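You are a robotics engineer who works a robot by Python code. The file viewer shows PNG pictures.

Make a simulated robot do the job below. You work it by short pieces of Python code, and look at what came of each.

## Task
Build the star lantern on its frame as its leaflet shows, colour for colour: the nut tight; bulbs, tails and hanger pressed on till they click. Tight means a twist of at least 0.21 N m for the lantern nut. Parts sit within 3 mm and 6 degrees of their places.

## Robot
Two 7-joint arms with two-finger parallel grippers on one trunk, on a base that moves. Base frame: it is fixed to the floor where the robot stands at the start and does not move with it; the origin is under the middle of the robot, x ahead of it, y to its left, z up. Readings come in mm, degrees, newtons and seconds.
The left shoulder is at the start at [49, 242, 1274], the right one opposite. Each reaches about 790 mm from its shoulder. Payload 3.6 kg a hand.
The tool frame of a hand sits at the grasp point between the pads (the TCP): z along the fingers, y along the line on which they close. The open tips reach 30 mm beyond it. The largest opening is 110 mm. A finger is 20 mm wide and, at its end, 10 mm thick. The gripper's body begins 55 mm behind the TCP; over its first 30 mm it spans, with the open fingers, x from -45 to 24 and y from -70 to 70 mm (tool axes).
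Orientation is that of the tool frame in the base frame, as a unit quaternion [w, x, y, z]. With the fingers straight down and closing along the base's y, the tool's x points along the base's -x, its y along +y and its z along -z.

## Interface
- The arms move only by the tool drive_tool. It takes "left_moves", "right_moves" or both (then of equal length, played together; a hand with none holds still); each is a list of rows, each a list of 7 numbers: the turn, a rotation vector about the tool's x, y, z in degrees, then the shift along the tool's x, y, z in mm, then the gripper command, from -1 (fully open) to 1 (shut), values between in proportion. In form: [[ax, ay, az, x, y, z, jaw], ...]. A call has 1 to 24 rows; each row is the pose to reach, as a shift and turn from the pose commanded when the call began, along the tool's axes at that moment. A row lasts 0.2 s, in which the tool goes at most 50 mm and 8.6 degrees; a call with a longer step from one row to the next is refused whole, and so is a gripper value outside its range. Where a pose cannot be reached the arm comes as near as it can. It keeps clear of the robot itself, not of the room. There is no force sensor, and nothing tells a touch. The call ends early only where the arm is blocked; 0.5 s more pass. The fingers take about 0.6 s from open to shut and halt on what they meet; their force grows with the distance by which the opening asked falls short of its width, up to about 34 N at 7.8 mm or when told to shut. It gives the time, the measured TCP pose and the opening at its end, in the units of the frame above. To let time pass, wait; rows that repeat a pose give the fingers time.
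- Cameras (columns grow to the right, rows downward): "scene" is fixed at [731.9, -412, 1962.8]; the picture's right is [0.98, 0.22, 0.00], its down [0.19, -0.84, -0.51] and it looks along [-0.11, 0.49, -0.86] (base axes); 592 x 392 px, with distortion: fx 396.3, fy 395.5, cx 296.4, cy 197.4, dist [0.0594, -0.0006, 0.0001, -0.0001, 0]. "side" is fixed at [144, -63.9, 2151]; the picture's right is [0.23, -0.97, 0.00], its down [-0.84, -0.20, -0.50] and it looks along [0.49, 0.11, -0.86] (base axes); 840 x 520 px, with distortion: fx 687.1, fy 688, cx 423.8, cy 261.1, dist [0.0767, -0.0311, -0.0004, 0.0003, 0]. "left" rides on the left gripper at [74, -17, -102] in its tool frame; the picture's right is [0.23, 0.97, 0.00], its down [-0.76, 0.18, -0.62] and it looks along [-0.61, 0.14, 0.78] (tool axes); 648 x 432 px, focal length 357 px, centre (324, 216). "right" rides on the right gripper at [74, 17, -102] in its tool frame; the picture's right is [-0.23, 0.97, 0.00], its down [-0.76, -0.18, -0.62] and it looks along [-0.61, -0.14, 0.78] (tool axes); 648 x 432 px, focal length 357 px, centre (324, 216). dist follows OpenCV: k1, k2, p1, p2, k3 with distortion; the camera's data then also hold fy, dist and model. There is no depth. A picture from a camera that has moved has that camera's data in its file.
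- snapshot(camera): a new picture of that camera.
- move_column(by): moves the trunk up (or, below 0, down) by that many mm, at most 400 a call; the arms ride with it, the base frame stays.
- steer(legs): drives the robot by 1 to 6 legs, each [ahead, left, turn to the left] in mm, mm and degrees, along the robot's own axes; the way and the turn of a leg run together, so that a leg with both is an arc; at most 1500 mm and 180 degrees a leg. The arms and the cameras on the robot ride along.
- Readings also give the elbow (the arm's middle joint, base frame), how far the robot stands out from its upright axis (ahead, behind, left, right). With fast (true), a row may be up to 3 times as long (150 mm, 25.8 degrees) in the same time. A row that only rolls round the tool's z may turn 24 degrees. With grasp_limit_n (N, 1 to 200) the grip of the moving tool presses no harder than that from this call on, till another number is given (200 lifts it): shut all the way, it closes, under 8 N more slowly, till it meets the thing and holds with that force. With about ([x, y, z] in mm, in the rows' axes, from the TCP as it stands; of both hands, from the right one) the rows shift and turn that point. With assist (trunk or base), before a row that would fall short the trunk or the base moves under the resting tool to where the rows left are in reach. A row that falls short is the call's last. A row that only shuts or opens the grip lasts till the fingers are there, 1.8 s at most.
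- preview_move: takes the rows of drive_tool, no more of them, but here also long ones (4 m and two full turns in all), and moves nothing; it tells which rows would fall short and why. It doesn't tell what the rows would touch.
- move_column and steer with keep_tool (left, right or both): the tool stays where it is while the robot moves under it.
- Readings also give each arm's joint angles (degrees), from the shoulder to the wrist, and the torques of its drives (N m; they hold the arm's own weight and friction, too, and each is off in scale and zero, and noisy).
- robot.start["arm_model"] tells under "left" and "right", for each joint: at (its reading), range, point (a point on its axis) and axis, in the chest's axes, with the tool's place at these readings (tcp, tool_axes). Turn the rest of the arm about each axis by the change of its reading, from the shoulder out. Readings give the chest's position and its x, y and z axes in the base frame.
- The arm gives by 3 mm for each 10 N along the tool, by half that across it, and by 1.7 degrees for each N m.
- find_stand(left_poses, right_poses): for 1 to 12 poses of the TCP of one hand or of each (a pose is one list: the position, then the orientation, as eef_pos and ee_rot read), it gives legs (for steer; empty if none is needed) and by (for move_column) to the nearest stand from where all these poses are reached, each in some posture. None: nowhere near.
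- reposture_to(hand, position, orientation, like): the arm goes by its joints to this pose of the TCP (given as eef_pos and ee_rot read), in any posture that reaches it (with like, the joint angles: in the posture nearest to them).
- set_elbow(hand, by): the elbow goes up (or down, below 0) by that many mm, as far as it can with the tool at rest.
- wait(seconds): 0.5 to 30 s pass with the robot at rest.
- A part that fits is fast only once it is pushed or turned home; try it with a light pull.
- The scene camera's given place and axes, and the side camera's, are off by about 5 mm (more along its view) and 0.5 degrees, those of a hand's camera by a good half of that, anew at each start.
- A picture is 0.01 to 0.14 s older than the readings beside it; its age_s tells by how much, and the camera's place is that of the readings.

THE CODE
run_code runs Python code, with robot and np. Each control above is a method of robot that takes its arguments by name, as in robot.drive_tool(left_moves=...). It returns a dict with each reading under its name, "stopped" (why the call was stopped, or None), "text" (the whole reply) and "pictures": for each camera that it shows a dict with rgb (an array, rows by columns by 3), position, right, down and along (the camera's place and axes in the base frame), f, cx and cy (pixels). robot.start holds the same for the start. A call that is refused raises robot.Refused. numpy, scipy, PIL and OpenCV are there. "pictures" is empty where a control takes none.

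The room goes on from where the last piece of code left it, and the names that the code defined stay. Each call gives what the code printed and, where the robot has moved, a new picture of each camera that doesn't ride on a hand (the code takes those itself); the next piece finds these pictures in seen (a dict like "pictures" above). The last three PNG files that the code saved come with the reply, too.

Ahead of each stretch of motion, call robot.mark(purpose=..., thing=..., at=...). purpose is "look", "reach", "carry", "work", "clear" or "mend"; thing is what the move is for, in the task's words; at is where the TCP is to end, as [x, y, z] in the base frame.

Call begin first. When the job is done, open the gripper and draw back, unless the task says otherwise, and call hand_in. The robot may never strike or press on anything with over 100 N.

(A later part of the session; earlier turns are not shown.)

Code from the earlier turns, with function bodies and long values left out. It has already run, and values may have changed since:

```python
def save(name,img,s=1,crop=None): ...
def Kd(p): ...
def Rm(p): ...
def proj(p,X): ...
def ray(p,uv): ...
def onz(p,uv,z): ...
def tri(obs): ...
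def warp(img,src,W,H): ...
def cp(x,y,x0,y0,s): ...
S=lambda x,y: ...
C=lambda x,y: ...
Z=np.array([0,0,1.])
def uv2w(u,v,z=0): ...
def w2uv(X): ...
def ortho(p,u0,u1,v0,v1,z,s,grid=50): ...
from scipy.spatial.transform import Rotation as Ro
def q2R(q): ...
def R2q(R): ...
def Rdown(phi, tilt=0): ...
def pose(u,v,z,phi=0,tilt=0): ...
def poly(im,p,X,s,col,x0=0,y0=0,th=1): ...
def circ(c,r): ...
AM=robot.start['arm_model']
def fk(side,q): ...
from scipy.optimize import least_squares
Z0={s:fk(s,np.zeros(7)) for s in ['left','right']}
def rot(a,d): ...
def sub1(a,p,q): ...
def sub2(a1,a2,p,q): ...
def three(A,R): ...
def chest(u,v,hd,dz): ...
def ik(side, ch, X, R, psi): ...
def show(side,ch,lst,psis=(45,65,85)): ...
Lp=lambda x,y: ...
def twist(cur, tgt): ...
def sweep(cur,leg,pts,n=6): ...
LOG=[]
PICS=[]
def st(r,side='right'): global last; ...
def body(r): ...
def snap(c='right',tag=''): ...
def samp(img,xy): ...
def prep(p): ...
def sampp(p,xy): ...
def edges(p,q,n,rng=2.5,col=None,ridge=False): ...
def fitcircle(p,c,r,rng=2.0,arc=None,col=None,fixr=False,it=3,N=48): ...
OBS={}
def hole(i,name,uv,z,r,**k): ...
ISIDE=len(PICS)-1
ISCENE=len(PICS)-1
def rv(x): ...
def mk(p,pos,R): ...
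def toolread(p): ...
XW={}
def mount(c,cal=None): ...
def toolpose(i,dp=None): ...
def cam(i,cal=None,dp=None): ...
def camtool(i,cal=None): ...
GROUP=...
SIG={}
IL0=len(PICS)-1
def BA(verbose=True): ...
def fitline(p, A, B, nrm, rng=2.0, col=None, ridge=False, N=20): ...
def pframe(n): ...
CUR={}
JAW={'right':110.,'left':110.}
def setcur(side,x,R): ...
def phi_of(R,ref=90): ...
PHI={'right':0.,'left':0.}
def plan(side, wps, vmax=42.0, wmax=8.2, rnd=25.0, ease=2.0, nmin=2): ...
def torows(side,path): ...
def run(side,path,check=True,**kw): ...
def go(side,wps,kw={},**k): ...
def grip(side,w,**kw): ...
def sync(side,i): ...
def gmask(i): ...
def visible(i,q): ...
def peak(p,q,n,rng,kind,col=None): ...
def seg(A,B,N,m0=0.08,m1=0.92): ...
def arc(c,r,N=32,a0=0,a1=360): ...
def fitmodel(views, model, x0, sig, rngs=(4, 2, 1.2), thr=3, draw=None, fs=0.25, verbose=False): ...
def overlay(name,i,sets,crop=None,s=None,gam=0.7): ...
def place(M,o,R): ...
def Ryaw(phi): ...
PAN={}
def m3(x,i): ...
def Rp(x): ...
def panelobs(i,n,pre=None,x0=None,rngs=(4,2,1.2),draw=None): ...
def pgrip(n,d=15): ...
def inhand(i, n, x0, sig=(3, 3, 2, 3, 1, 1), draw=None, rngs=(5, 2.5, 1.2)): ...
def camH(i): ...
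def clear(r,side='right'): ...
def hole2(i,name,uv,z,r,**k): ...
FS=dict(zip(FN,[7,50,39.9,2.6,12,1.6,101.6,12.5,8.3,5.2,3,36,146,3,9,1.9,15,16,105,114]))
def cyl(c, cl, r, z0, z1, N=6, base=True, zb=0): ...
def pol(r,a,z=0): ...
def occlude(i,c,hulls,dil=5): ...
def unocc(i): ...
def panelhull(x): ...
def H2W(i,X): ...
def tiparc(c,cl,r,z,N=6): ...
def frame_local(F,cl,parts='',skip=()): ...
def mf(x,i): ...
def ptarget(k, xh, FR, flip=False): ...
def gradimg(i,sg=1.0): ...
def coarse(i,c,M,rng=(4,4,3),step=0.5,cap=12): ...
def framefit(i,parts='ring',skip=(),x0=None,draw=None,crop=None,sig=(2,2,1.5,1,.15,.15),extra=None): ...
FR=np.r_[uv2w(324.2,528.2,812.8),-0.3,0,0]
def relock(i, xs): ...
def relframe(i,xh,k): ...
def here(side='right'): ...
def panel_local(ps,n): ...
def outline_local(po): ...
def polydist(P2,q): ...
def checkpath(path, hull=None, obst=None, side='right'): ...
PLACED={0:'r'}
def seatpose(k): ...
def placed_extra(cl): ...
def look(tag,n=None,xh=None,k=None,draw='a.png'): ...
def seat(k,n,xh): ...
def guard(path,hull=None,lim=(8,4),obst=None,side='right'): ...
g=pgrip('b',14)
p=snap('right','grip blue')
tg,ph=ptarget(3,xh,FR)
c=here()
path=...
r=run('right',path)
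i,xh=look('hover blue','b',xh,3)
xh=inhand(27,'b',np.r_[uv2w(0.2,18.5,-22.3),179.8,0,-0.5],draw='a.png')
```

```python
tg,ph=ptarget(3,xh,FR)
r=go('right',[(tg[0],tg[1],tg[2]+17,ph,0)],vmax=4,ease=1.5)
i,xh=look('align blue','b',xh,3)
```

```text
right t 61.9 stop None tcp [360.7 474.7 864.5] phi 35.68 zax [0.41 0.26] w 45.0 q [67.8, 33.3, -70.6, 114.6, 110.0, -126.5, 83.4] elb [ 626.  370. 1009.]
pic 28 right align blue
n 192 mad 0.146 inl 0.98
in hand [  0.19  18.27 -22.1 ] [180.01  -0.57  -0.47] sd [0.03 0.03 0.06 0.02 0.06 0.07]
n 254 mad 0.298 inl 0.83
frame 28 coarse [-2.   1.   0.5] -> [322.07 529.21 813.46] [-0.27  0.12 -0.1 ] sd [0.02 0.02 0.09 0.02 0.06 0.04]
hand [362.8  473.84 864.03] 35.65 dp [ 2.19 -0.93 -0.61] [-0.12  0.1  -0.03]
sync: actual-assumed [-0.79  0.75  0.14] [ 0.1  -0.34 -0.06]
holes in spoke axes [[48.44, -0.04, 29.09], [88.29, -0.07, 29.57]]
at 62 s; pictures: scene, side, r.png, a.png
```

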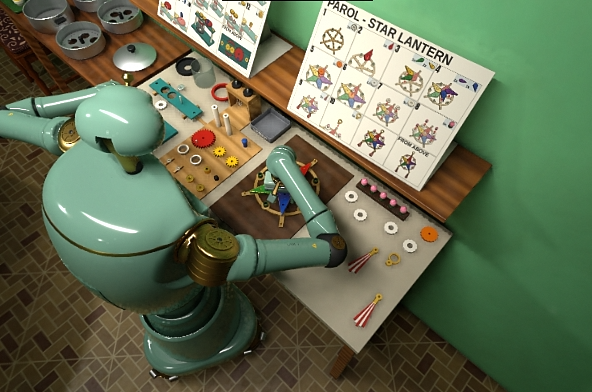

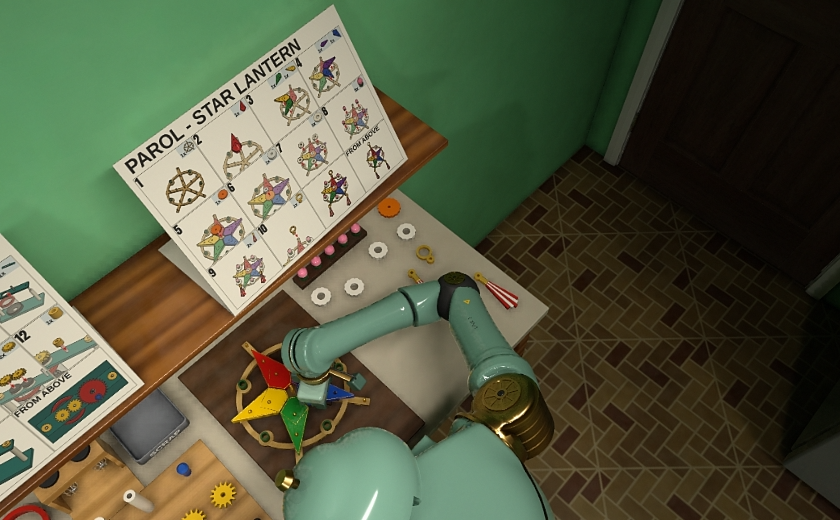

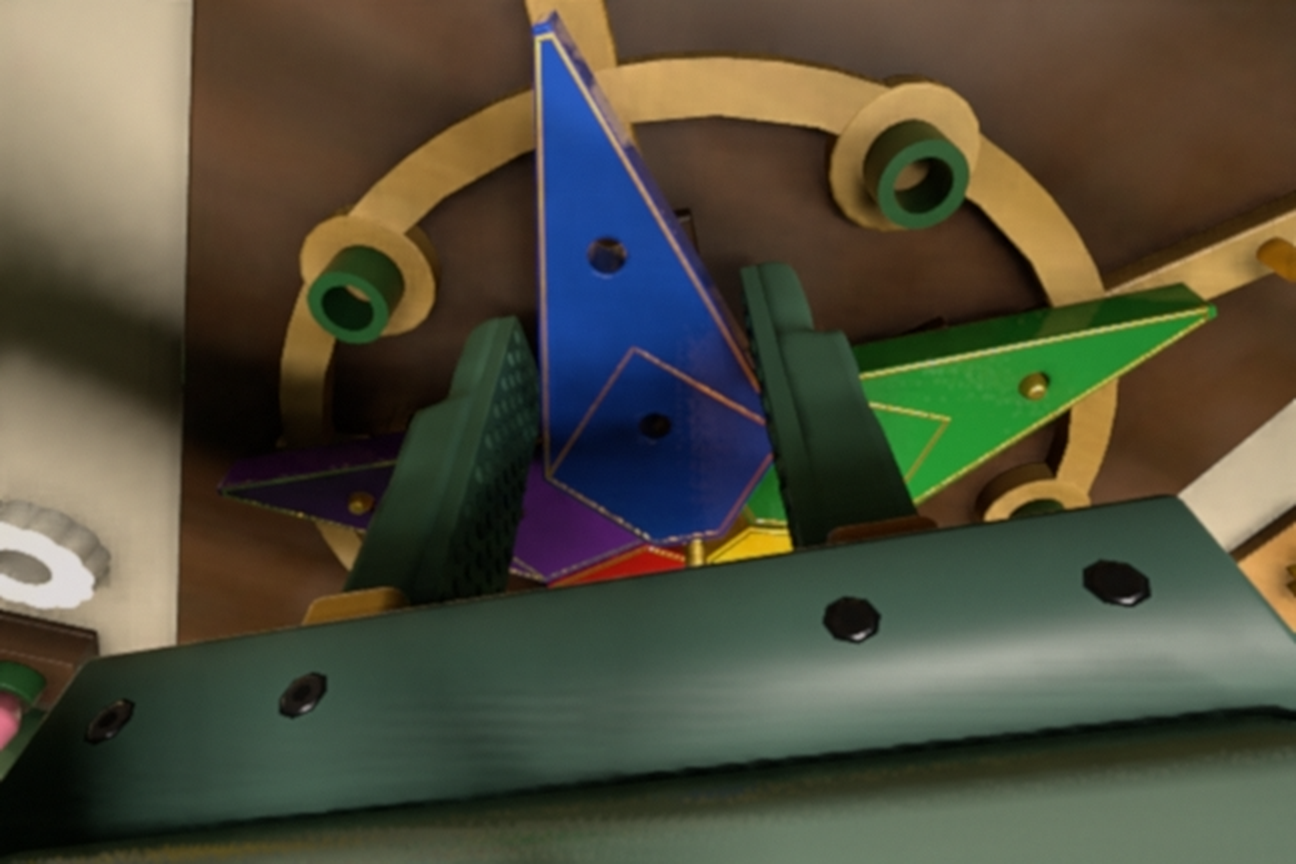

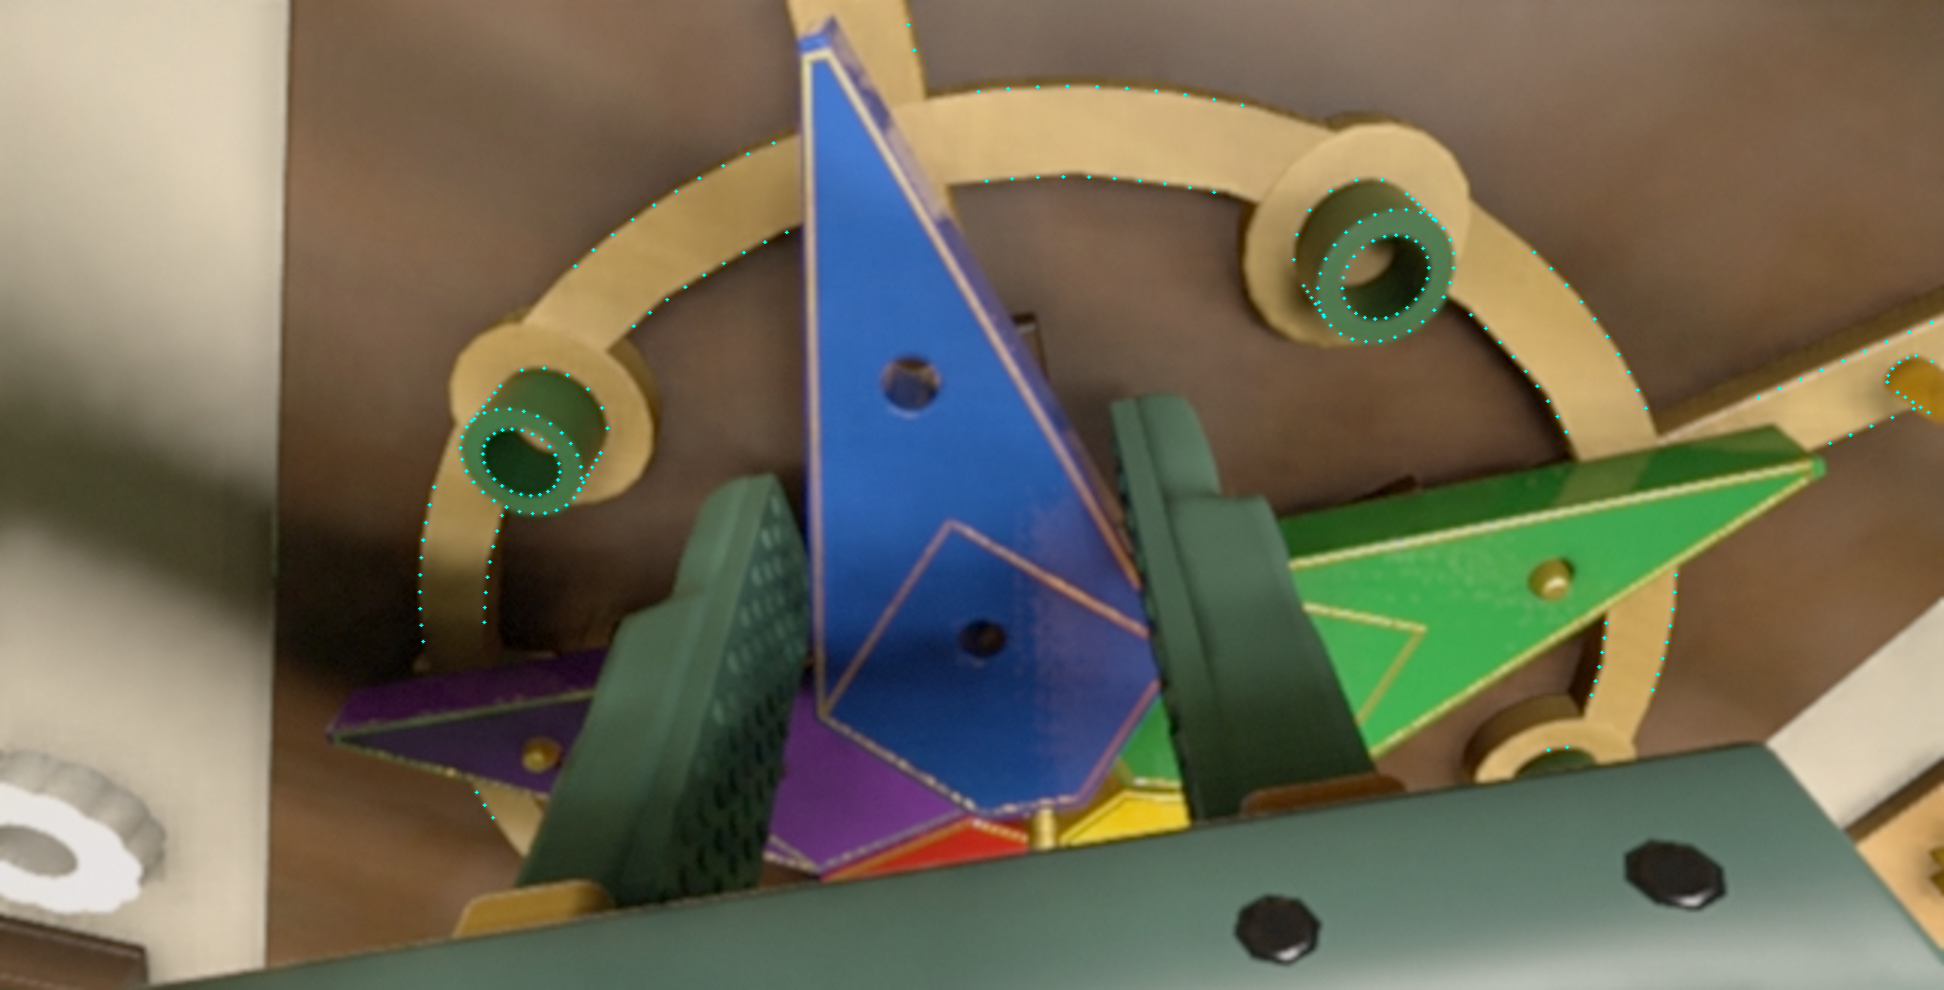

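```python
def shift(side,ds,vmax=4,ease=1.5,w=None,kw={},check=True):
    # straight shifts (du,dv,dz) from the present pose, the tool's turn kept
    x0,R0=CUR[side];c=w2uv(x0);ph=phi_of(R0,PHI[side]);w=JAW[side] if w is None else w
    path=[(a[0],R0,a[2],ph) for a in plan(side,[(*(c+np.array(d)),ph,w) for d in ds],vmax=vmax,rnd=1.0,ease=ease)]
    return run(side,path,check=check,**kw)
l=relframe(i,xh,3);d=w2uv(Ryaw(FR[3]+216)@np.array([FS['r1']+0.1-l[0,0],-l[:,1].mean(),0]));print(d)
r=shift('right',[d+[0,0,-0.3],d+[0,0,-(l[0,2]-12.4)]])
i,xh=look('blue down','b',xh,3)
```

```text
holes in spoke axes [[48.44, -0.04, 29.09], [88.29, -0.07, 29.57]]
[ 0.7053664  -0.88714635  0.        ]
right t 63.4 stop None tcp [362.4 474.3 847.5] phi 35.75 zax [0.07 0.34] w 45.0 q [64.8, 33.5, -70.1, 114.1, 105.9, -124.6, 80.9] elb [ 629.  364. 1002.]
pic 29 right blue down
n 186 mad 0.153 inl 0.95
in hand [  0.16  18.34 -22.15] [180.06  -0.82  -0.39] sd [0.03 0.03 0.06 0.02 0.06 0.07]
n 226 mad 0.313 inl 0.87
frame 29 coarse [-1.5  1.5  0.5] -> [322.36 529.6  813.14] [-0.23  0.02 -0.03] sd [0.02 0.02 0.09 0.02 0.06 0.04]
hand [364.18 472.53 847.29] 35.66 dp [ 1.79 -1.44 -0.35] [-0.02  0.03 -0.07]
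sync: actual-assumed [ 0.67 -0.43 -0.05] [0.28 0.27 0.01]
holes in spoke axes [[50.1, 0.25, 12.42], [89.95, 0.27, 12.81]]
at 63 s; pictures: scene, side, r.png, a.png
```

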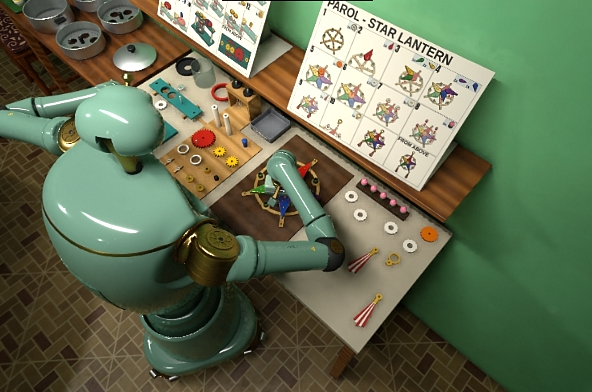

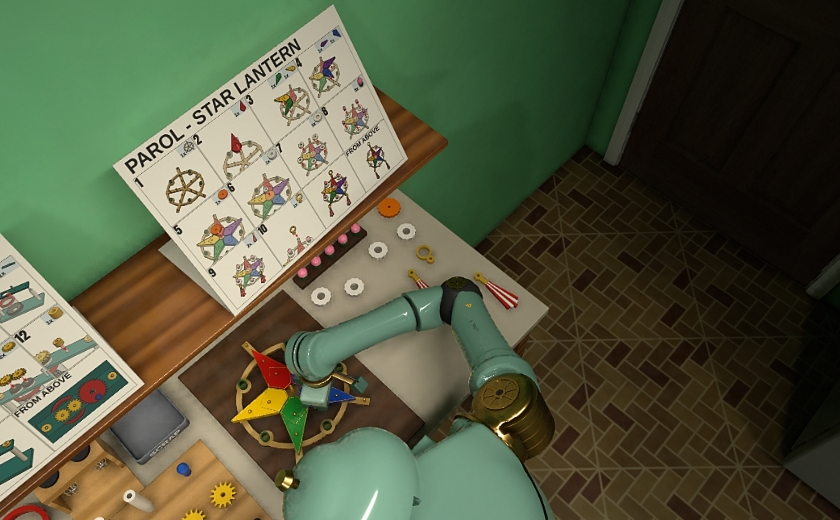

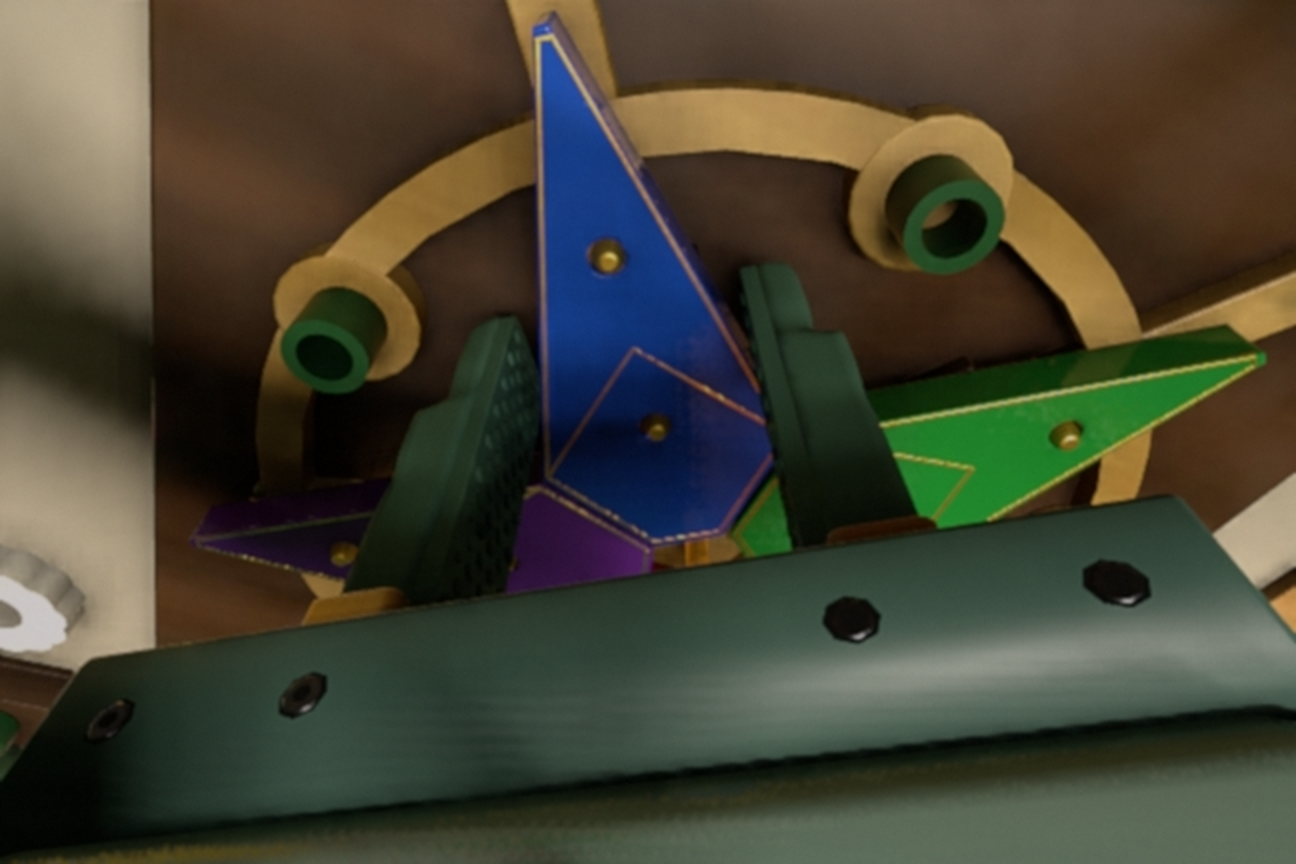

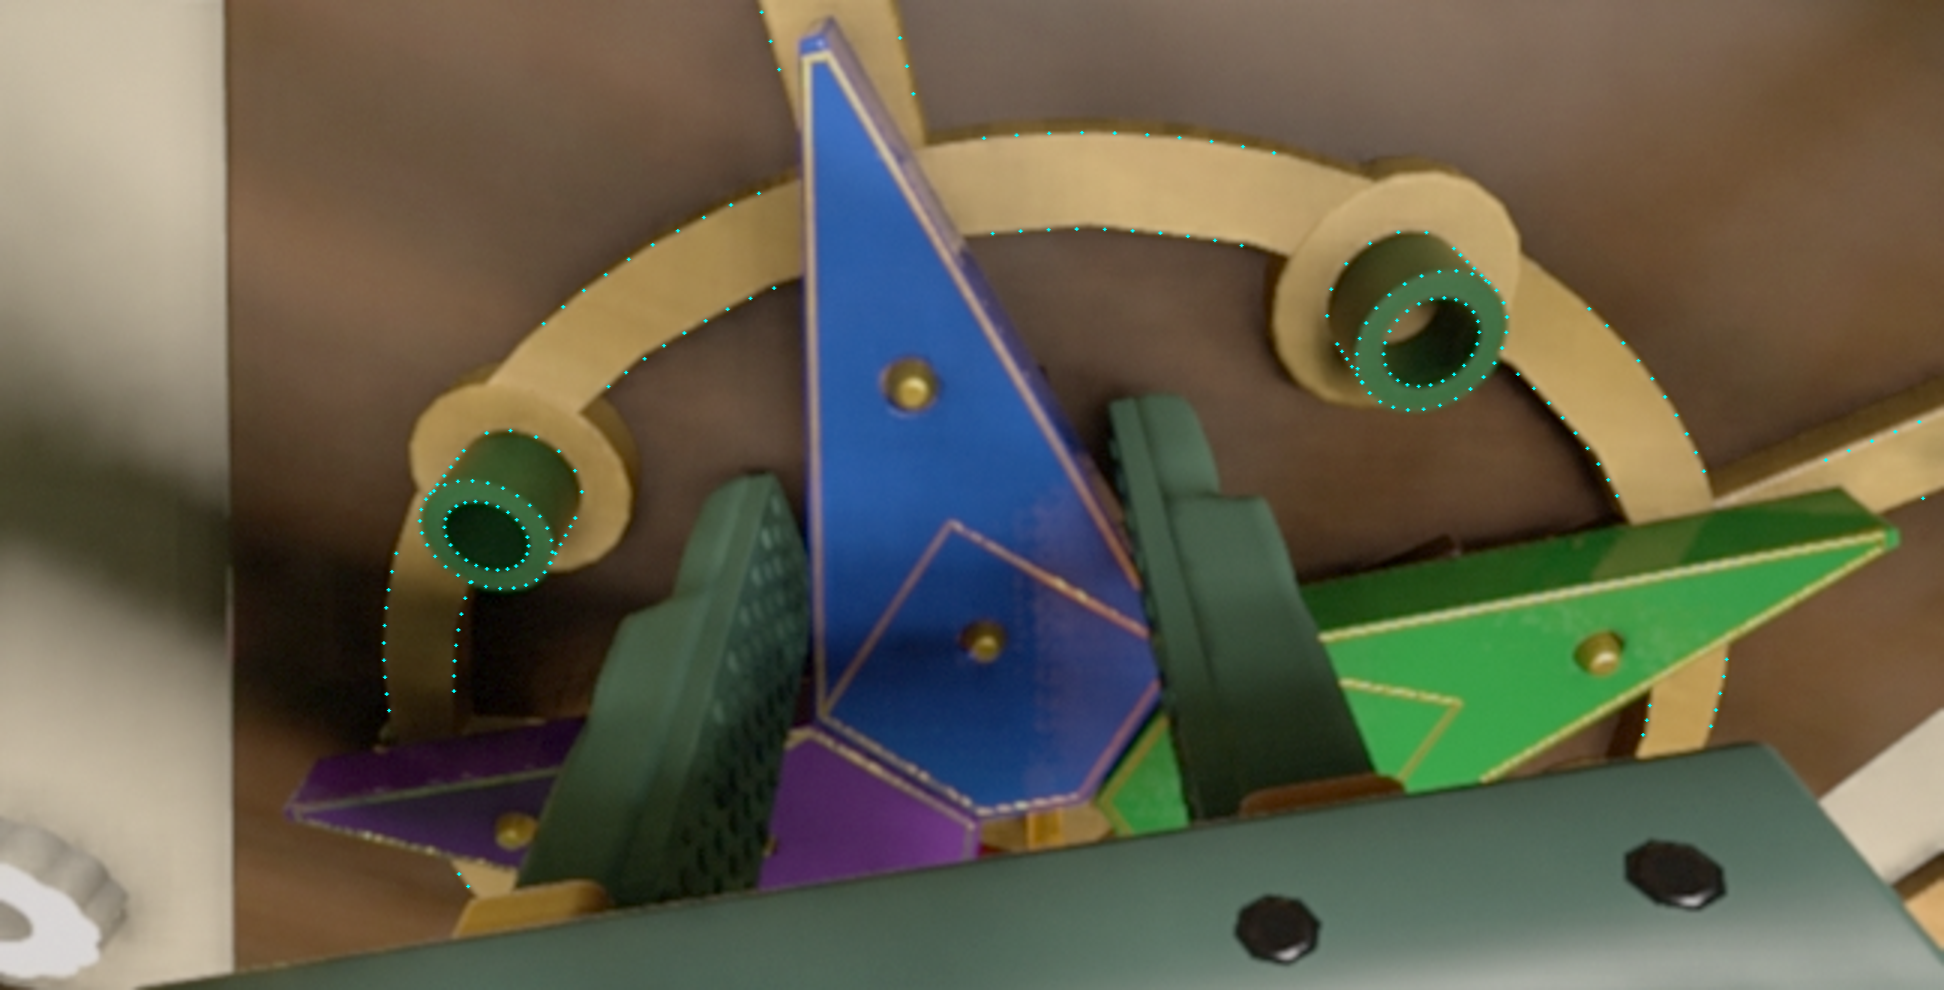

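```python
FK={**{f'Fs{k}':pol(FS['SR'],72*k+36,FS['sh']) for k in range(5)},**{f'Fp{k}':pol(FS['r1']+FS['dp'],72*k) for k in range(5)},**{f'Fq{k}':pol(FS['r1'],72*k) for k in range(5)},**{f'Ft{k}':pol(FS['TR'],72*k) for k in(0,2,3)}}
def frameobs(i,xs=None):
    c=cam(i);xs=FR if xs is None else xs
    for n,l in FK.items():
        q=proj(c,xs[:3]+Rp(xs)@l)
        if visible(i,q)[0]: OBS[(i,n)]=q[0];SIG[(i,n)]=0.3;GROUP[n]='Fs' if n[1]=='s' else 'Fp'
for i in(15,16,18,19,21,22,24,25,27,28,29): frameobs(i)
for i in(0,14): frameobs(i,framefit(i))
for k,n in enumerate(['s5','s4','s3','s2','s1']):
    for j in(ISIDE,ISCENE,IL0):
        if (j,n) in OBS: OBS[(j,f'Fs{k}')]=OBS[(j,n)];SIG[(j,f'Fs{k}')]=0.5
    for key in [a for a in OBS if a[1]==n]: del OBS[key]
for key in [a for a in OBS if a[1]=='tealc2']: del OBS[key]
hole2(16,'w1',Lp(85,603),806,8.6);hole2(26,'t1',Lp(1100,-10),806.5,3) if False else None
BA()
def refr():
    global FR
    A=np.array([FK[n] for n in FK if n in XW]);B=np.array([XW[n] for n in FK if n in XW])
    s=least_squares(lambda x:((x[:3]+x[4]*A@Ryaw(x[3]).T)-B).ravel(),np.r_[FR[:4],1]);print('frame',w2uv(s.x[:3]).round(2),s.x[3:].round(4),np.abs(s.fun).max().round(2));return s.x
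xf=refr()
print('wall',w2uv(onz(cam(ISCENE),cp(862,182,420,150,12),1142)).round(1),'table back',w2uv(onz(cam(ISCENE),C(1519,686),796.6)).round(1))
```

```text
n 345 mad 0.287 inl 0.92
frame 0 coarse [-0.5 -0.   0.5] -> [324.77 527.65 813.43] [-0.34 -0.37  0.14] sd [0.1  0.3  0.31 0.03 0.09 0.11]
n 354 mad 0.294 inl 0.93
frame 14 coarse [ 0.  0. -1.] -> [324.56 527.83 812.16] [-0.31 -0.19 -0.12] sd [0.01 0.05 0.07 0.01 0.04 0.04]
16 w1 [510.97 652.21 806.  ] 8.76 0.14
left [-3.94  4.77  4.39 -0.26 -0.23 -0.08] sd [0.44 0.57 0.59 0.18 0.19 0.11]
right [-0.49  2.11  3.49 -0.1   0.02 -0.37] sd [0.25 0.23 0.55 0.07 0.09 0.06]
side [ 2.05 -0.7   3.15 -0.11  0.13 -0.09] sd [3.7  4.19 2.77 0.16 0.16 0.08]
scene [ 5.51 -0.26  8.18  0.37  0.2  -0.22] sd [3.37 3.43 3.43 0.19 0.15 0.08]
pad [ 9.48 29.83] fing [[0.1, -0.2], [0.3, 0.7], [-0.0, 0.6], [-1.0, -0.2], [-0.0, -0.0], [0.1, -0.1], [-0.1, -0.0], [-0.1, 0.2]]
0 right rms 0.08 [ 0.03 -0.36  0.74 -0.02  0.02 -0.09] []
1 left rms 0.28 [ 0.08 -0.53 -0.24 -0.02  0.01 -0.02] []
4 right rms 0.06 [-0.27  0.89 -0.2   0.02 -0.03 -0.04] []
5 left rms 0.25 [-0.34  0.28  0.04 -0.   -0.01  0.03] []
6 side rms 0.18  []
7 scene rms 0.29  []
8 left rms 0.1 [ 0.3   0.31  0.43  0.01 -0.04  0.02] []
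9 right rms 0.21 [ 0.06  0.24  0.12  0.01 -0.01  0.01] []
10 right rms 0.05 [-1.    0.05  0.19 -0.03  0.02  0.03] []
11 right rms 0.05 [-0.44  1.02 -0.18  0.03  0.08 -0.03] []
14 right rms 0.04 [-0.31  0.5   0.89  0.01  0.01 -0.04] []
15 right rms 0.13 [-0.63 -0.03 -0.3   0.01 -0.03  0.04] []
16 right rms 0.08 [-0.29  0.08 -0.02 -0.01  0.01 -0.  ] []
17 right rms 0.03 [ 0.11 -0.07 -0.05 -0.01  0.01  0.04] []
18 right rms 0.04 [ 0.43 -0.47  0.13 -0.01  0.   -0.05] []
19 right rms 0.01 [ 0.1  -0.23 -0.15 -0.   -0.    0.01] []
21 right rms 0.06 [ 0.92  1.1  -0.25  0.02 -0.02  0.01] []
22 right rms 0.11 [ 0.64  0.47 -0.03  0.02  0.02  0.06] []
24 right rms 0.04 [ 0.64 -0.62  0.38  0.02 -0.01  0.1 ] []
25 right rms 0.05 [-0.17 -0.55 -0.09  0.    0.02  0.02] []
27 right rms 0.05 [ 0.32 -0.59 -0.47 -0.01  0.02  0.01] []
28 right rms 0.03 [ 0.11 -0.45 -0.62 -0.   -0.01 -0.04] []
29 right rms 0.02 [-0.38 -0.66 -0.29 -0.    0.01 -0.01] []
{'Fp3': [374.8, 455.8, 812.9], 'Fp4': [408.2, 556.2, 812.9], 'Fq0': [323.1, 578.3, 812.9], 'Fq3': [351.7, 488.3, 812.9], 'Fq4': [370.2, 543.9, 812.9], 'Fs0': [263.6, 611.1, 827.2], 'Fs1': [225.4, 496.9, 827.2], 'Fs2': [322.2, 427.0, 827.2], 'Fs3': [418.8, 496.6, 827.2], 'Fs4': [382.2, 610.2, 827.2], 'Ft0': [322.7, 673.8, 812.9], 'Ft2': [236.4, 411.1, 812.9], 'Ft3': [407.8, 410.0, 812.9], 'b1': [607.2, 487.5, 808.7], 'b2': [607.5, 527.6, 808.8], 'ba': [580.2, 479.0, 808.7], 'bb': [634.0, 478.5, 808.7], 'bc': [607.0, 452.0, 808.7], 'board1': [460.8, 294.9, 802.8], 'board2': [463.5, 728.3, 802.8], 'board3': [184.6, 729.6, 802.8], 'bulb1': [513.5, 712.3, 833.5], 'bulb2': [553.8, 712.0, 833.5], 'bulb3': [593.8, 711.9, 833.5], 'bulb4': [633.8, 712.1, 833.5], 'bulb5': [673.9, 712.2, 833.5], 'bush': [67.3, 391.6, 821.4], 'g1': [531.6, 355.4, 808.7], 'g2':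 [528.6, 395.3, 808.7], 'ga': [505.4, 344.5, 808.7], 'gb': [559.2, 348.7, 808.7], 'gc': [534.3, 320.0, 808.7], 'gear1': [103.3, 475.2, 815.7], 'gear2': [37.5, 476.1, 815.5], 'hang_e': [743.4, 542.9, 804.3], 'orange': [781.8, 712.2, 803.6], 'p1': [691.7, 334.6, 808.7], 'p2': [696.2, 374.4, 808.7], 'pa': [663.9, 328.9, 808.7], 'pb': [717.4, 322.8, 808.7], 'pc': [687.7, 299.3, 808.7], 'post': [-168.9, 377.6, 938.6], 'r1': [606.5, 342.6, 808.7], 'r2': [606.7, 382.6, 808.7], 'ra': [579.5, 334.0, 808.7], 'rb': [633.3, 333.6, 808.7], 'rg': [-53.3, 475.9, 814.4], 'sp1': [-1.4, 560.5, 906.4], 'sp2': [-60.5, 560.3, 906.5], 't1': [688.3, 548.6, 806.5], 't2': [784.7, 435.0, 806.5], 'tablecorner': [834.5, 272.8, 790.4], 'tealc': [-151.0, 321.0, 815.1], 'w1': [509.1, 652.6, 806.5], 'w2': [575.2, 616.7, 806.5], 'w3': [678.6, 645.7, 806.5], 'w4': [759.4, 633.7, 806.5], 'w5': [-304.7, 478.7, 806.5], 'wash': [-65.4, 326.6, 813.8], 'woodc': [-104.4, 298.7, 802.1], 'y1': [521.1, 496.5, 808.7], 'y2': [517.0, 536.2, 808.7]}
frame [322.59 528.46 813.07] [-0.2148  1.0006] 0.63
wall [[ 809.3  777.2 1142. ]] table back [[838.8 765.8 796.6]]
at 63 s; pictures: none, as the robot has not moved
```

```python
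FR=np.r_[uv2w(322.6,528.45,813.0),-0.22,0,0]
def ride(cur,tgt,X):
    # where a point that rides with the base ends; cur: x,y,heading, tgt: u,v,heading
    return uv2w(tgt[0],tgt[1])+rot(Z,tgt[2]-cur[2])@(np.array(X)-np.r_[cur[:2],0])
def unride(cur,tgt,X): return np.r_[cur[:2],0]+rot(Z,cur[2]-tgt[2])@(np.array(X)-uv2w(tgt[0],tgt[1]))
SB=(345,50,83);SA=(234,48,60);cur=last['robot x, y, heading']
hp=w2uv(unride(cur,SB,uv2w(765,610,862)));print(hp)
leg=twist(cur,SB);sweep(cur,leg,[uv2w(*hp),last['left_eef_pos'],last['left_elbow']],4)
sync('right',29);c=here();JAW['right']=58
path=guard(plan('right',[(c[0],c[1],874,35.7,58),(420,455,874,28,58),(hp[0],hp[1],hp[2],-23,74)],vmax=40,rnd=16,ease=2.5))
print(robot.preview_move(right_moves=torows('right',path))['text'])
robot.mark(purpose='clear',thing='blue star point',at=uv2w(c[0],c[1],874).round().tolist())
grip('right',58);PLACED[3]='b'
robot.mark(purpose='reach',thing='orange centre disc',at=uv2w(782,712,828).round().tolist())
r=run('right',path)
```

```text
[838.91203637 399.95043991 862.        ]
[[234.0, 48.0], [839.0, 400.0, 862.0], [-184.0, 290.0, 886.0], [-292.0, 25.0, 1090.0]]
[[262.0, 44.0], [828.0, 455.0, 862.0], [-178.0, 243.0, 886.0], [-260.0, -31.0, 1090.0]]
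[[290.0, 43.0], [812.0, 509.0, 862.0], [-168.0, 197.0, 886.0], [-222.0, -83.0, 1090.0]]
[[318.0, 45.0], [791.0, 561.0, 862.0], [-153.0, 153.0, 886.0], [-179.0, -132.0, 1090.0]]
[[345.0, 50.0], [765.0, 610.0, 862.0], [-134.0, 110.0, 886.0], [-131.0, -176.0, 1090.0]]
sync: actual-assumed [-1.79  0.67  0.06] [ 0.01 -0.03  0.06]
rows 16 min shelf 61.8 min obstacle 61.7 at row 0.75
every row is in reach
right t 64.2 stop None tcp [362.2 473.1 847.4] phi 35.75 zax [0.07 0.34] w 58.2 q [64.9, 33.5, -70.1, 114.1, 106.1, -124.7, 80.9] elb [ 626.  362. 1004.]
right t 67.9 stop None tcp [839.3 399.3 863.8] phi -23.28 zax [-0.08 -0.09] w 73.1 q [42.1, 97.0, -56.9, 91.7, 117.7, -77.0, 40.4] elb [ 792.  141. 1171.]
at 68 s; pictures: scene, side
```

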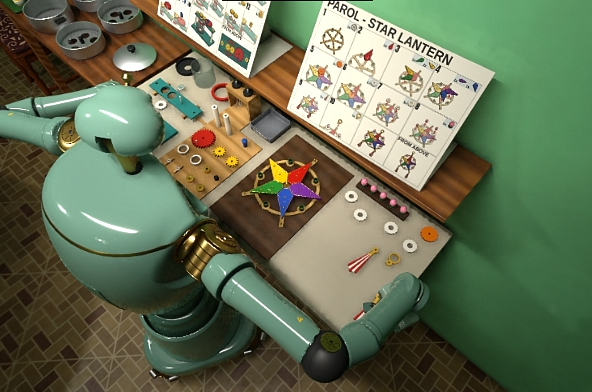

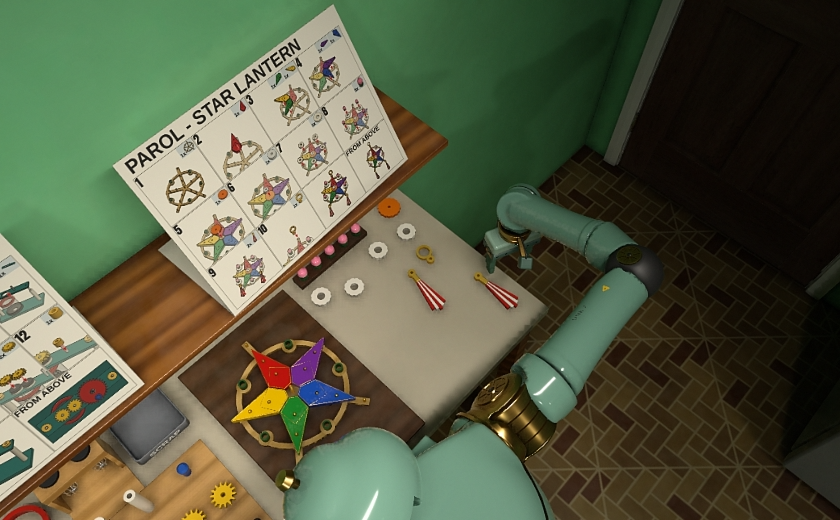

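```python
def chestof(r): return np.array(r['chest position']),np.array(r['chest axes']).T
def jac(side,q):
    x,R,p_,a_=fk(side,q);return x,R,np.vstack([np.cross(a_,x-p_).T/1000,a_.T]),p_
def simik(side,ch,q0,poses,wr=1.0,kn=0.0,qr=None,Wj=None,sub=4):
    c,Rc=ch;q=np.array(q0,float);x,R,J,_=jac(side,q);xa,Ra=c+Rc@x,Rc@R;off=poses[0][0]-xa;out=[]
    Wi=np.diag(1/np.array(Wj if Wj is not None else np.ones(7)))
    for k in range(1,len(poses)):
        for f in np.arange(1,sub+1)/sub:
            X=poses[k-1][0]*(1-f)+poses[k][0]*f-off;Rr=poses[k-1][1]@Ro.from_rotvec(Ro.from_matrix(poses[k-1][1].T@poses[k][1]).as_rotvec()*f).as_matrix()
            for it in range(3):
                x,R,J,p_=jac(side,q);e=np.r_[(Rc.T@(X-c)-x)/1000,Ro.from_matrix(Rc.T@Rr@R.T).as_rotvec()]
                Jp=Wi@J.T@np.linalg.inv(J@Wi@J.T+1e-8*np.eye(6));dq=Jp@e
                if kn and it==0: dq+=(np.eye(7)-Jp@J)@np.radians(qr-q)*kn/sub
                q+=np.degrees(dq)
        out.append((q.copy(),w2uv(c+Rc@jac(side,q)[3][3])))
    return out
r0=LOG[-2];poses=[(np.array(r0['right_eef_pos']),q2R(r0['right_ee_rot']))]+[(a[0],a[1]) for a in path]
o=simik('right',chestof(r0),r0['right_joint angles'],poses);print(o[-1][0].round(1),o[-1][1].round(),last['right_joint angles'])
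def psi_of(r,side='right'):
    c,Rc=chestof(r);Sh=c+Rc@Z0[side][2][1];W=np.array(r[side+'_eef_pos'])-190*q2R(r[side+'_ee_rot'])[:,2];n=(W-Sh)/np.linalg.norm(W-Sh)
    e1=-Z+n*n[2];e1/=np.linalg.norm(e1);e2=np.cross(n,e1)*(1 if side=='left' else -1);E=np.array(r[side+'_elbow'])-Sh;return np.degrees(np.arctan2(E@e2,E@e1))
prev=None
for r in LOG:
    if prev is None or np.linalg.norm(np.array(r['right_eef_pos'])-prev)>15: print(w2uv(r['right_eef_pos']).round(),round(phi_of(q2R(r['right_ee_rot']))),'psi',round(psi_of(r)),r['right_joint angles'])
    prev=np.array(r['right_eef_pos'])
```

```text
[ 45.8  96.6 -59.9  92.  116.9 -77.6  40.8] [ 791.  140. 1170.] [42.1, 97.0, -56.9, 91.7, 117.7, -77.0, 40.4]
[ 460. -156. 1039.] -60 psi 82 [17.9, 77.8, -16.7, 131.3, 118.4, -117.1, 83.2]
[ 600.  371. 1040.] 0 psi 81 [18.0, 77.8, -16.9, 131.3, 118.5, -117.2, 83.2]
[601. 369. 922.] 0 psi 99 [22.0, 94.1, -24.1, 138.0, 111.9, -94.0, 75.5]
[607. 358. 852.] 0 psi 104 [15.6, 91.0, -32.4, 135.3, 95.3, -83.7, 72.6]
[607. 356. 832.] -1 psi 102 [14.2, 87.7, -33.8, 133.7, 90.9, -83.9, 73.5]
[413. 506. 873.] -1 psi 61 [59.9, 36.5, -55.7, 111.1, 113.7, -136.7, 112.9]
[324. 594. 866.] 0 psi 49 [65.6, 13.1, -53.5, 80.7, 101.3, -135.9, 101.7]
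[324. 594. 846.] 0 psi 47 [63.5, 12.5, -52.9, 79.1, 97.3, -132.8, 98.1]
[518. 511. 831.] 6 psi 57 [42.8, 44.1, -37.3, 107.5, 103.5, -132.2, 82.7]
[259. 551. 866.] 72 psi 51 [66.8, 8.3, -61.2, 85.1, 104.9, -136.3, 42.3]
[259. 548. 848.] 72 psi 51 [64.0, 8.3, -60.9, 85.0, 100.0, -133.7, 39.5]
[530. 370. 832.] 4 psi 87 [45.1, 72.7, -61.1, 136.9, 93.5, -101.7, 88.9]
[285. 474. 864.] 144 psi 56 [63.2, 17.8, -65.8, 107.1, 111.8, -140.1, -14.1]
[285. 474. 847.] 144 psi 53 [59.7, 17.2, -64.9, 106.1, 106.7, -138.6, -16.8]
[692. 350. 830.] 173 psi 77 [-27.0, 60.3, 27.2, 124.4, 100.5, -112.9, -118.6]
[387. 549. 866.] 109 psi 58 [63.5, 28.8, -57.3, 98.8, 109.1, -133.9, -2.6]
[386. 550. 847.] 109 psi 56 [60.0, 27.2, -55.4, 97.1, 104.4, -133.4, -5.1]
[604. 501. 833.] 180 psi 52 [29.9, 45.9, -16.3, 105.9, 103.6, -137.9, -103.3]
[359. 474. 866.] 37 psi 68 [67.8, 33.0, -70.5, 114.8, 110.3, -126.9, 82.3]
[362. 474. 848.] 36 psi 67 [64.8, 33.5, -70.1, 114.1, 105.9, -124.6, 80.9]
[839. 399. 864.] -23 psi 112 [42.1, 97.0, -56.9, 91.7, 117.7, -77.0, 40.4]
at 68 s; pictures: none, as the robot has not moved
```

```python
def armclear(W,E):
    def d(p): return np.hypot(max(560-p[1],0),max(1125-p[2],p[2]-1143,0))
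    return d(W)-48,min(d(W+(E-W)*s) for s in np.linspace(0.1,1,40))-36,d(E)-55
def simpath(side,path,r=None,ch=None,q0=None,start=None,show=True):
    r=r or last;ch=ch or chestof(r);q0=r[side+'_joint angles'] if q0 is None else q0
    poses=[start or CUR[side]]+[(a[0],a[1]) for a in path];o=simik(side,ch,q0,poses,sub=2);rg=np.array(AM[side]['range'])
    cl=np.array([armclear(w2uv(p[0]-190*p[1][:,2]),E) for p,(q,E) in zip(poses[1:],o)]);Q=np.array([q for q,E in o]);mg=np.minimum(Q-rg[:,0],rg[:,1]-Q).min(0)
    if show: print('shelf clearance wrist/forearm/elbow',cl.min(0).round(),'joint margins',mg.round(),'elbow z min',round(min(E[2] for q,E in o)),'end',o[-1][0].round(),o[-1][1].round())
    return o,cl.min(),mg.min()
chA=chestof(last);cur=last['robot x, y, heading'];chB=(ride(cur,SB,chA[0]),rot(Z,SB[2]-cur[2])@chA[1])
keep=(CUR['right'],PHI['right'])
for psi in(55,65,75):
    s=[a for a in ik('right',chB,uv2w(765,610,862),Rdown(0),psi) if a[0][5]<0][0];print(psi,s[0].round(),w2uv(s[2]).round())
    setcur('right',uv2w(765,610,862),Rdown(0));PHI['right']=0
    p1=plan('right',[(782,712,850,0,70),(782,712,828,0,70),(780,705,862,0,0),(420,505,880,0,0),(322.6,528.5,884,0,0)])
    simpath('right',p1,ch=chB,q0=s[0])
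CUR['right'],PHI['right']=keep
```

```text
55 [   1.   56.   29.   92.  106. -134.   58.] [783. 328. 990.]
shelf clearance wrist/forearm/elbow [ 12.  32. 111.] joint margins [70. 56. 95. 17. 44. 18. 28.] elbow z min 980 end [  57.   33.  -52.  113.  119. -146.  144.] [592. 479. 980.]
65 [  -6.   63.   27.   92.  106. -123.   55.] [ 801.  325. 1019.]
shelf clearance wrist/forearm/elbow [ 12.  30. 103.] joint margins [64. 57. 93. 17. 46. 21. 30.] elbow z min 987 end [  59.   34.  -54.  113.  118. -143.  142.] [595. 483. 987.]
75 [ -13.   69.   27.   92.  108. -113.   52.] [ 815.  325. 1050.]
shelf clearance wrist/forearm/elbow [12. 28. 95.] joint margins [56. 58. 91. 17. 47. 24. 31.] elbow z min 994 end [  61.   35.  -56.  113.  117. -140.  141.] [598. 487. 994.]
at 68 s; pictures: none, as the robot has not moved
```

```python
r=robot.set_elbow(hand='right',by=-120);st(r);print(clear(r))
assert r['right_elbow'][2]<1085
def drive(tgt):
    cur=last['robot x, y, heading'];r=robot.steer(legs=[twist(cur,tgt)]);st(r);st(r,'left');body(r)
    for s in('left','right'):
        setcur(s,r[s+'_eef_pos'],q2R(r[s+'_ee_rot']));PHI[s]=phi_of(CUR[s][1],PHI[s])
    return r
r=drive(SB);print(clear(r))
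p=snap('right','B far');save('r.png',p['rgb'],2)
```

```text
right t 70.5 stop None tcp [839.1 399.1 863.6] phi -23.28 zax [-0.08 -0.09] w 73.1 q [146.5, 102.1, -143.8, 92.2, 111.3, -98.9, 48.7] elb [ 786.  122. 1100.]
(np.float64(127.8), np.float64(163.9), np.float64(384.1))
Traceback (most recent call last):
  File "code55", line 3, in <module>
    assert r['right_elbow'][2]<1085
           ^^^^^^^^^^^^^^^^^^^^^^^^
AssertionError
at 70 s; pictures: scene, side
```

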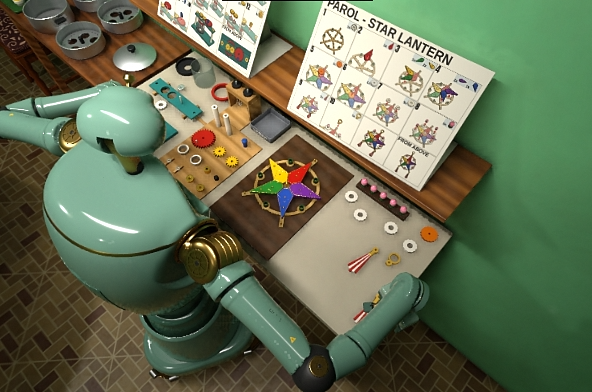

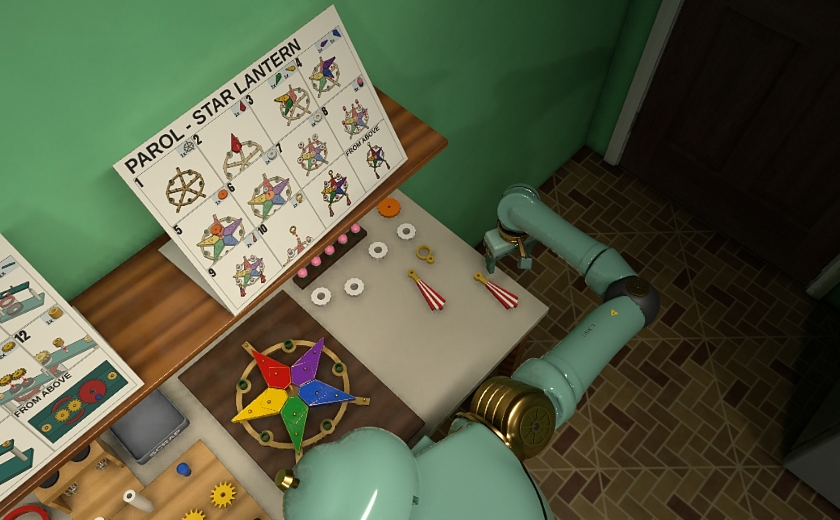

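```python
ch=chestof(last);qa=np.array(last['right_joint angles'])
def jlin(side,ch,qa,qb,n=12):
    for f in np.linspace(0,1,n+1):
        x,R,p_,a_=fk(side,qa*(1-f)+qb*f);Rw=ch[1]@R
        print(w2uv(ch[0]+ch[1]@x).round(),'tilt',np.degrees(w2uv(Rw[:,2])[:2]).round(),'elb',w2uv(ch[0]+ch[1]@p_[3]).round(),'wrist',w2uv(ch[0]+ch[1]@p_[5]).round())
for psi in(70,):
    s=[a for a in ik('right',ch,uv2w(839,399,866),Rdown(-23),psi) if a[0][5]<0 and a[0][1]<90][0];print(psi,s[0].round());jlin('right',ch,qa,s[0])
```

```text
70 [ -10.   66.   29.   93.  108. -119.   55.]
[840. 399. 864.] tilt [-0. -0.] elb [ 787.  119. 1098.] wrist [ 840.  400. 1054.]
[858. 404. 894.] tilt [ 5. -0.] elb [ 790.  123. 1119.] wrist [ 843.  405. 1084.]
[865. 417. 921.] tilt [ 9. -0.] elb [ 792.  133. 1135.] wrist [ 836.  418. 1108.]
[862. 435. 940.] tilt [11.  0.] elb [ 792.  148. 1145.] wrist [ 824.  435. 1126.]
[850. 455. 950.] tilt [13.  1.] elb [ 791.  164. 1148.] wrist [ 808.  453. 1135.]
[834. 474. 952.] tilt [13.  2.] elb [ 789.  179. 1143.] wrist [ 791.  469. 1137.]
[816. 488. 947.] tilt [12.  2.] elb [ 786.  191. 1132.] wrist [ 777.  481. 1132.]
[801. 496. 935.] tilt [10.  3.] elb [ 784.  198. 1116.] wrist [ 769.  487. 1123.]
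[791. 495. 921.] tilt [7. 3.] elb [ 781.  198. 1096.] wrist [ 767.  487. 1109.]
[789. 486. 904.] tilt [4. 2.] elb [ 778.  190. 1075.] wrist [ 774.  479. 1094.]
[796. 468. 888.] tilt [2. 2.] elb [ 775.  173. 1056.] wrist [ 790.  462. 1078.]
[813. 439. 874.] tilt [0. 1.] elb [ 773.  149. 1042.] wrist [ 812.  435. 1064.]
[839. 399. 866.] tilt [-0. -0.] elb [ 769.  119. 1034.] wrist [ 839.  399. 1056.]
at 70 s; pictures: none, as the robot has not moved
```

```python
robot.mark(purpose='mend',thing='right arm posture, for the orange centre disc',at=uv2w(839,399,866).round().tolist())
r=robot.reposture_to(hand='right',position=uv2w(839,399,866).tolist(),orientation=R2q(Rdown(-23)),like=s[0].tolist());st(r);body(r)
```

```text
right t 75.4 stop None tcp [839.  399.3 865.1] phi -22.91 zax [-0.1   0.24] w 73.1 q [-8.2, 64.3, 27.8, 92.3, 107.3, -120.8, 54.8] elb [ 764.  119. 1029.]
base [234.1  47.6] 60.1 chest [ 236.5  114.1 1156.5] [0.088 0.153 0.984] [-269.0, 495.0] [404.0, 295.0, 601.0, 664.0]
at 75 s; pictures: scene, side
```

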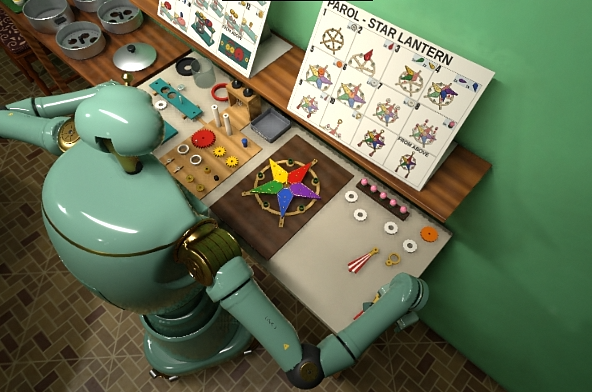

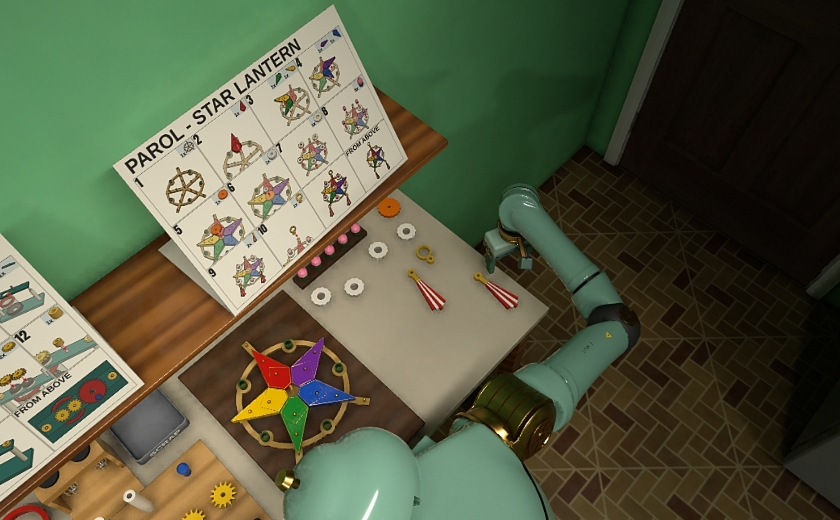

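```python
def drive(tgt):
    cur=last['robot x, y, heading'];r=robot.steer(legs=[twist(cur,tgt)]);st(r);st(r,'left');body(r)
    for s in('left','right'):
        setcur(s,r[s+'_eef_pos'],q2R(r[s+'_ee_rot']));PHI[s]=phi_of(CUR[s][1],PHI[s])
    return r
robot.mark(purpose='reach',thing='orange centre disc',at=uv2w(782,712,828).round().tolist())
r=drive(SB);print(clear(r))
p=snap('right','B far');save('r.png',p['rgb'],2)
```

```text
right t 77.1 stop None tcp [769.3 606.6 865.5] phi -0.16 zax [-0.04  0.16] w 73.1 q [-8.1, 64.4, 27.7, 92.3, 107.3, -120.8, 54.9] elb [ 810.  322. 1030.]
left t 77.1 stop None tcp [-131.   111.4  885.9] phi 22.71 zax [-0.04 -0.11] w 109.7 q [-58.2, 62.0, 55.6, 142.5, 106.6, -108.0, 62.1] elb [-128. -179. 1091.]
base [350.1  53. ] 82.7 chest [ 323.7  110.5 1156.5] [0.022 0.176 0.984] [-269.0, 494.0] [405.0, 318.0, 602.0, 663.0]
(np.float64(21.5), np.float64(36.1), np.float64(201.3))
pic 30 right B far
at 77 s; pictures: scene, side, r.png
```

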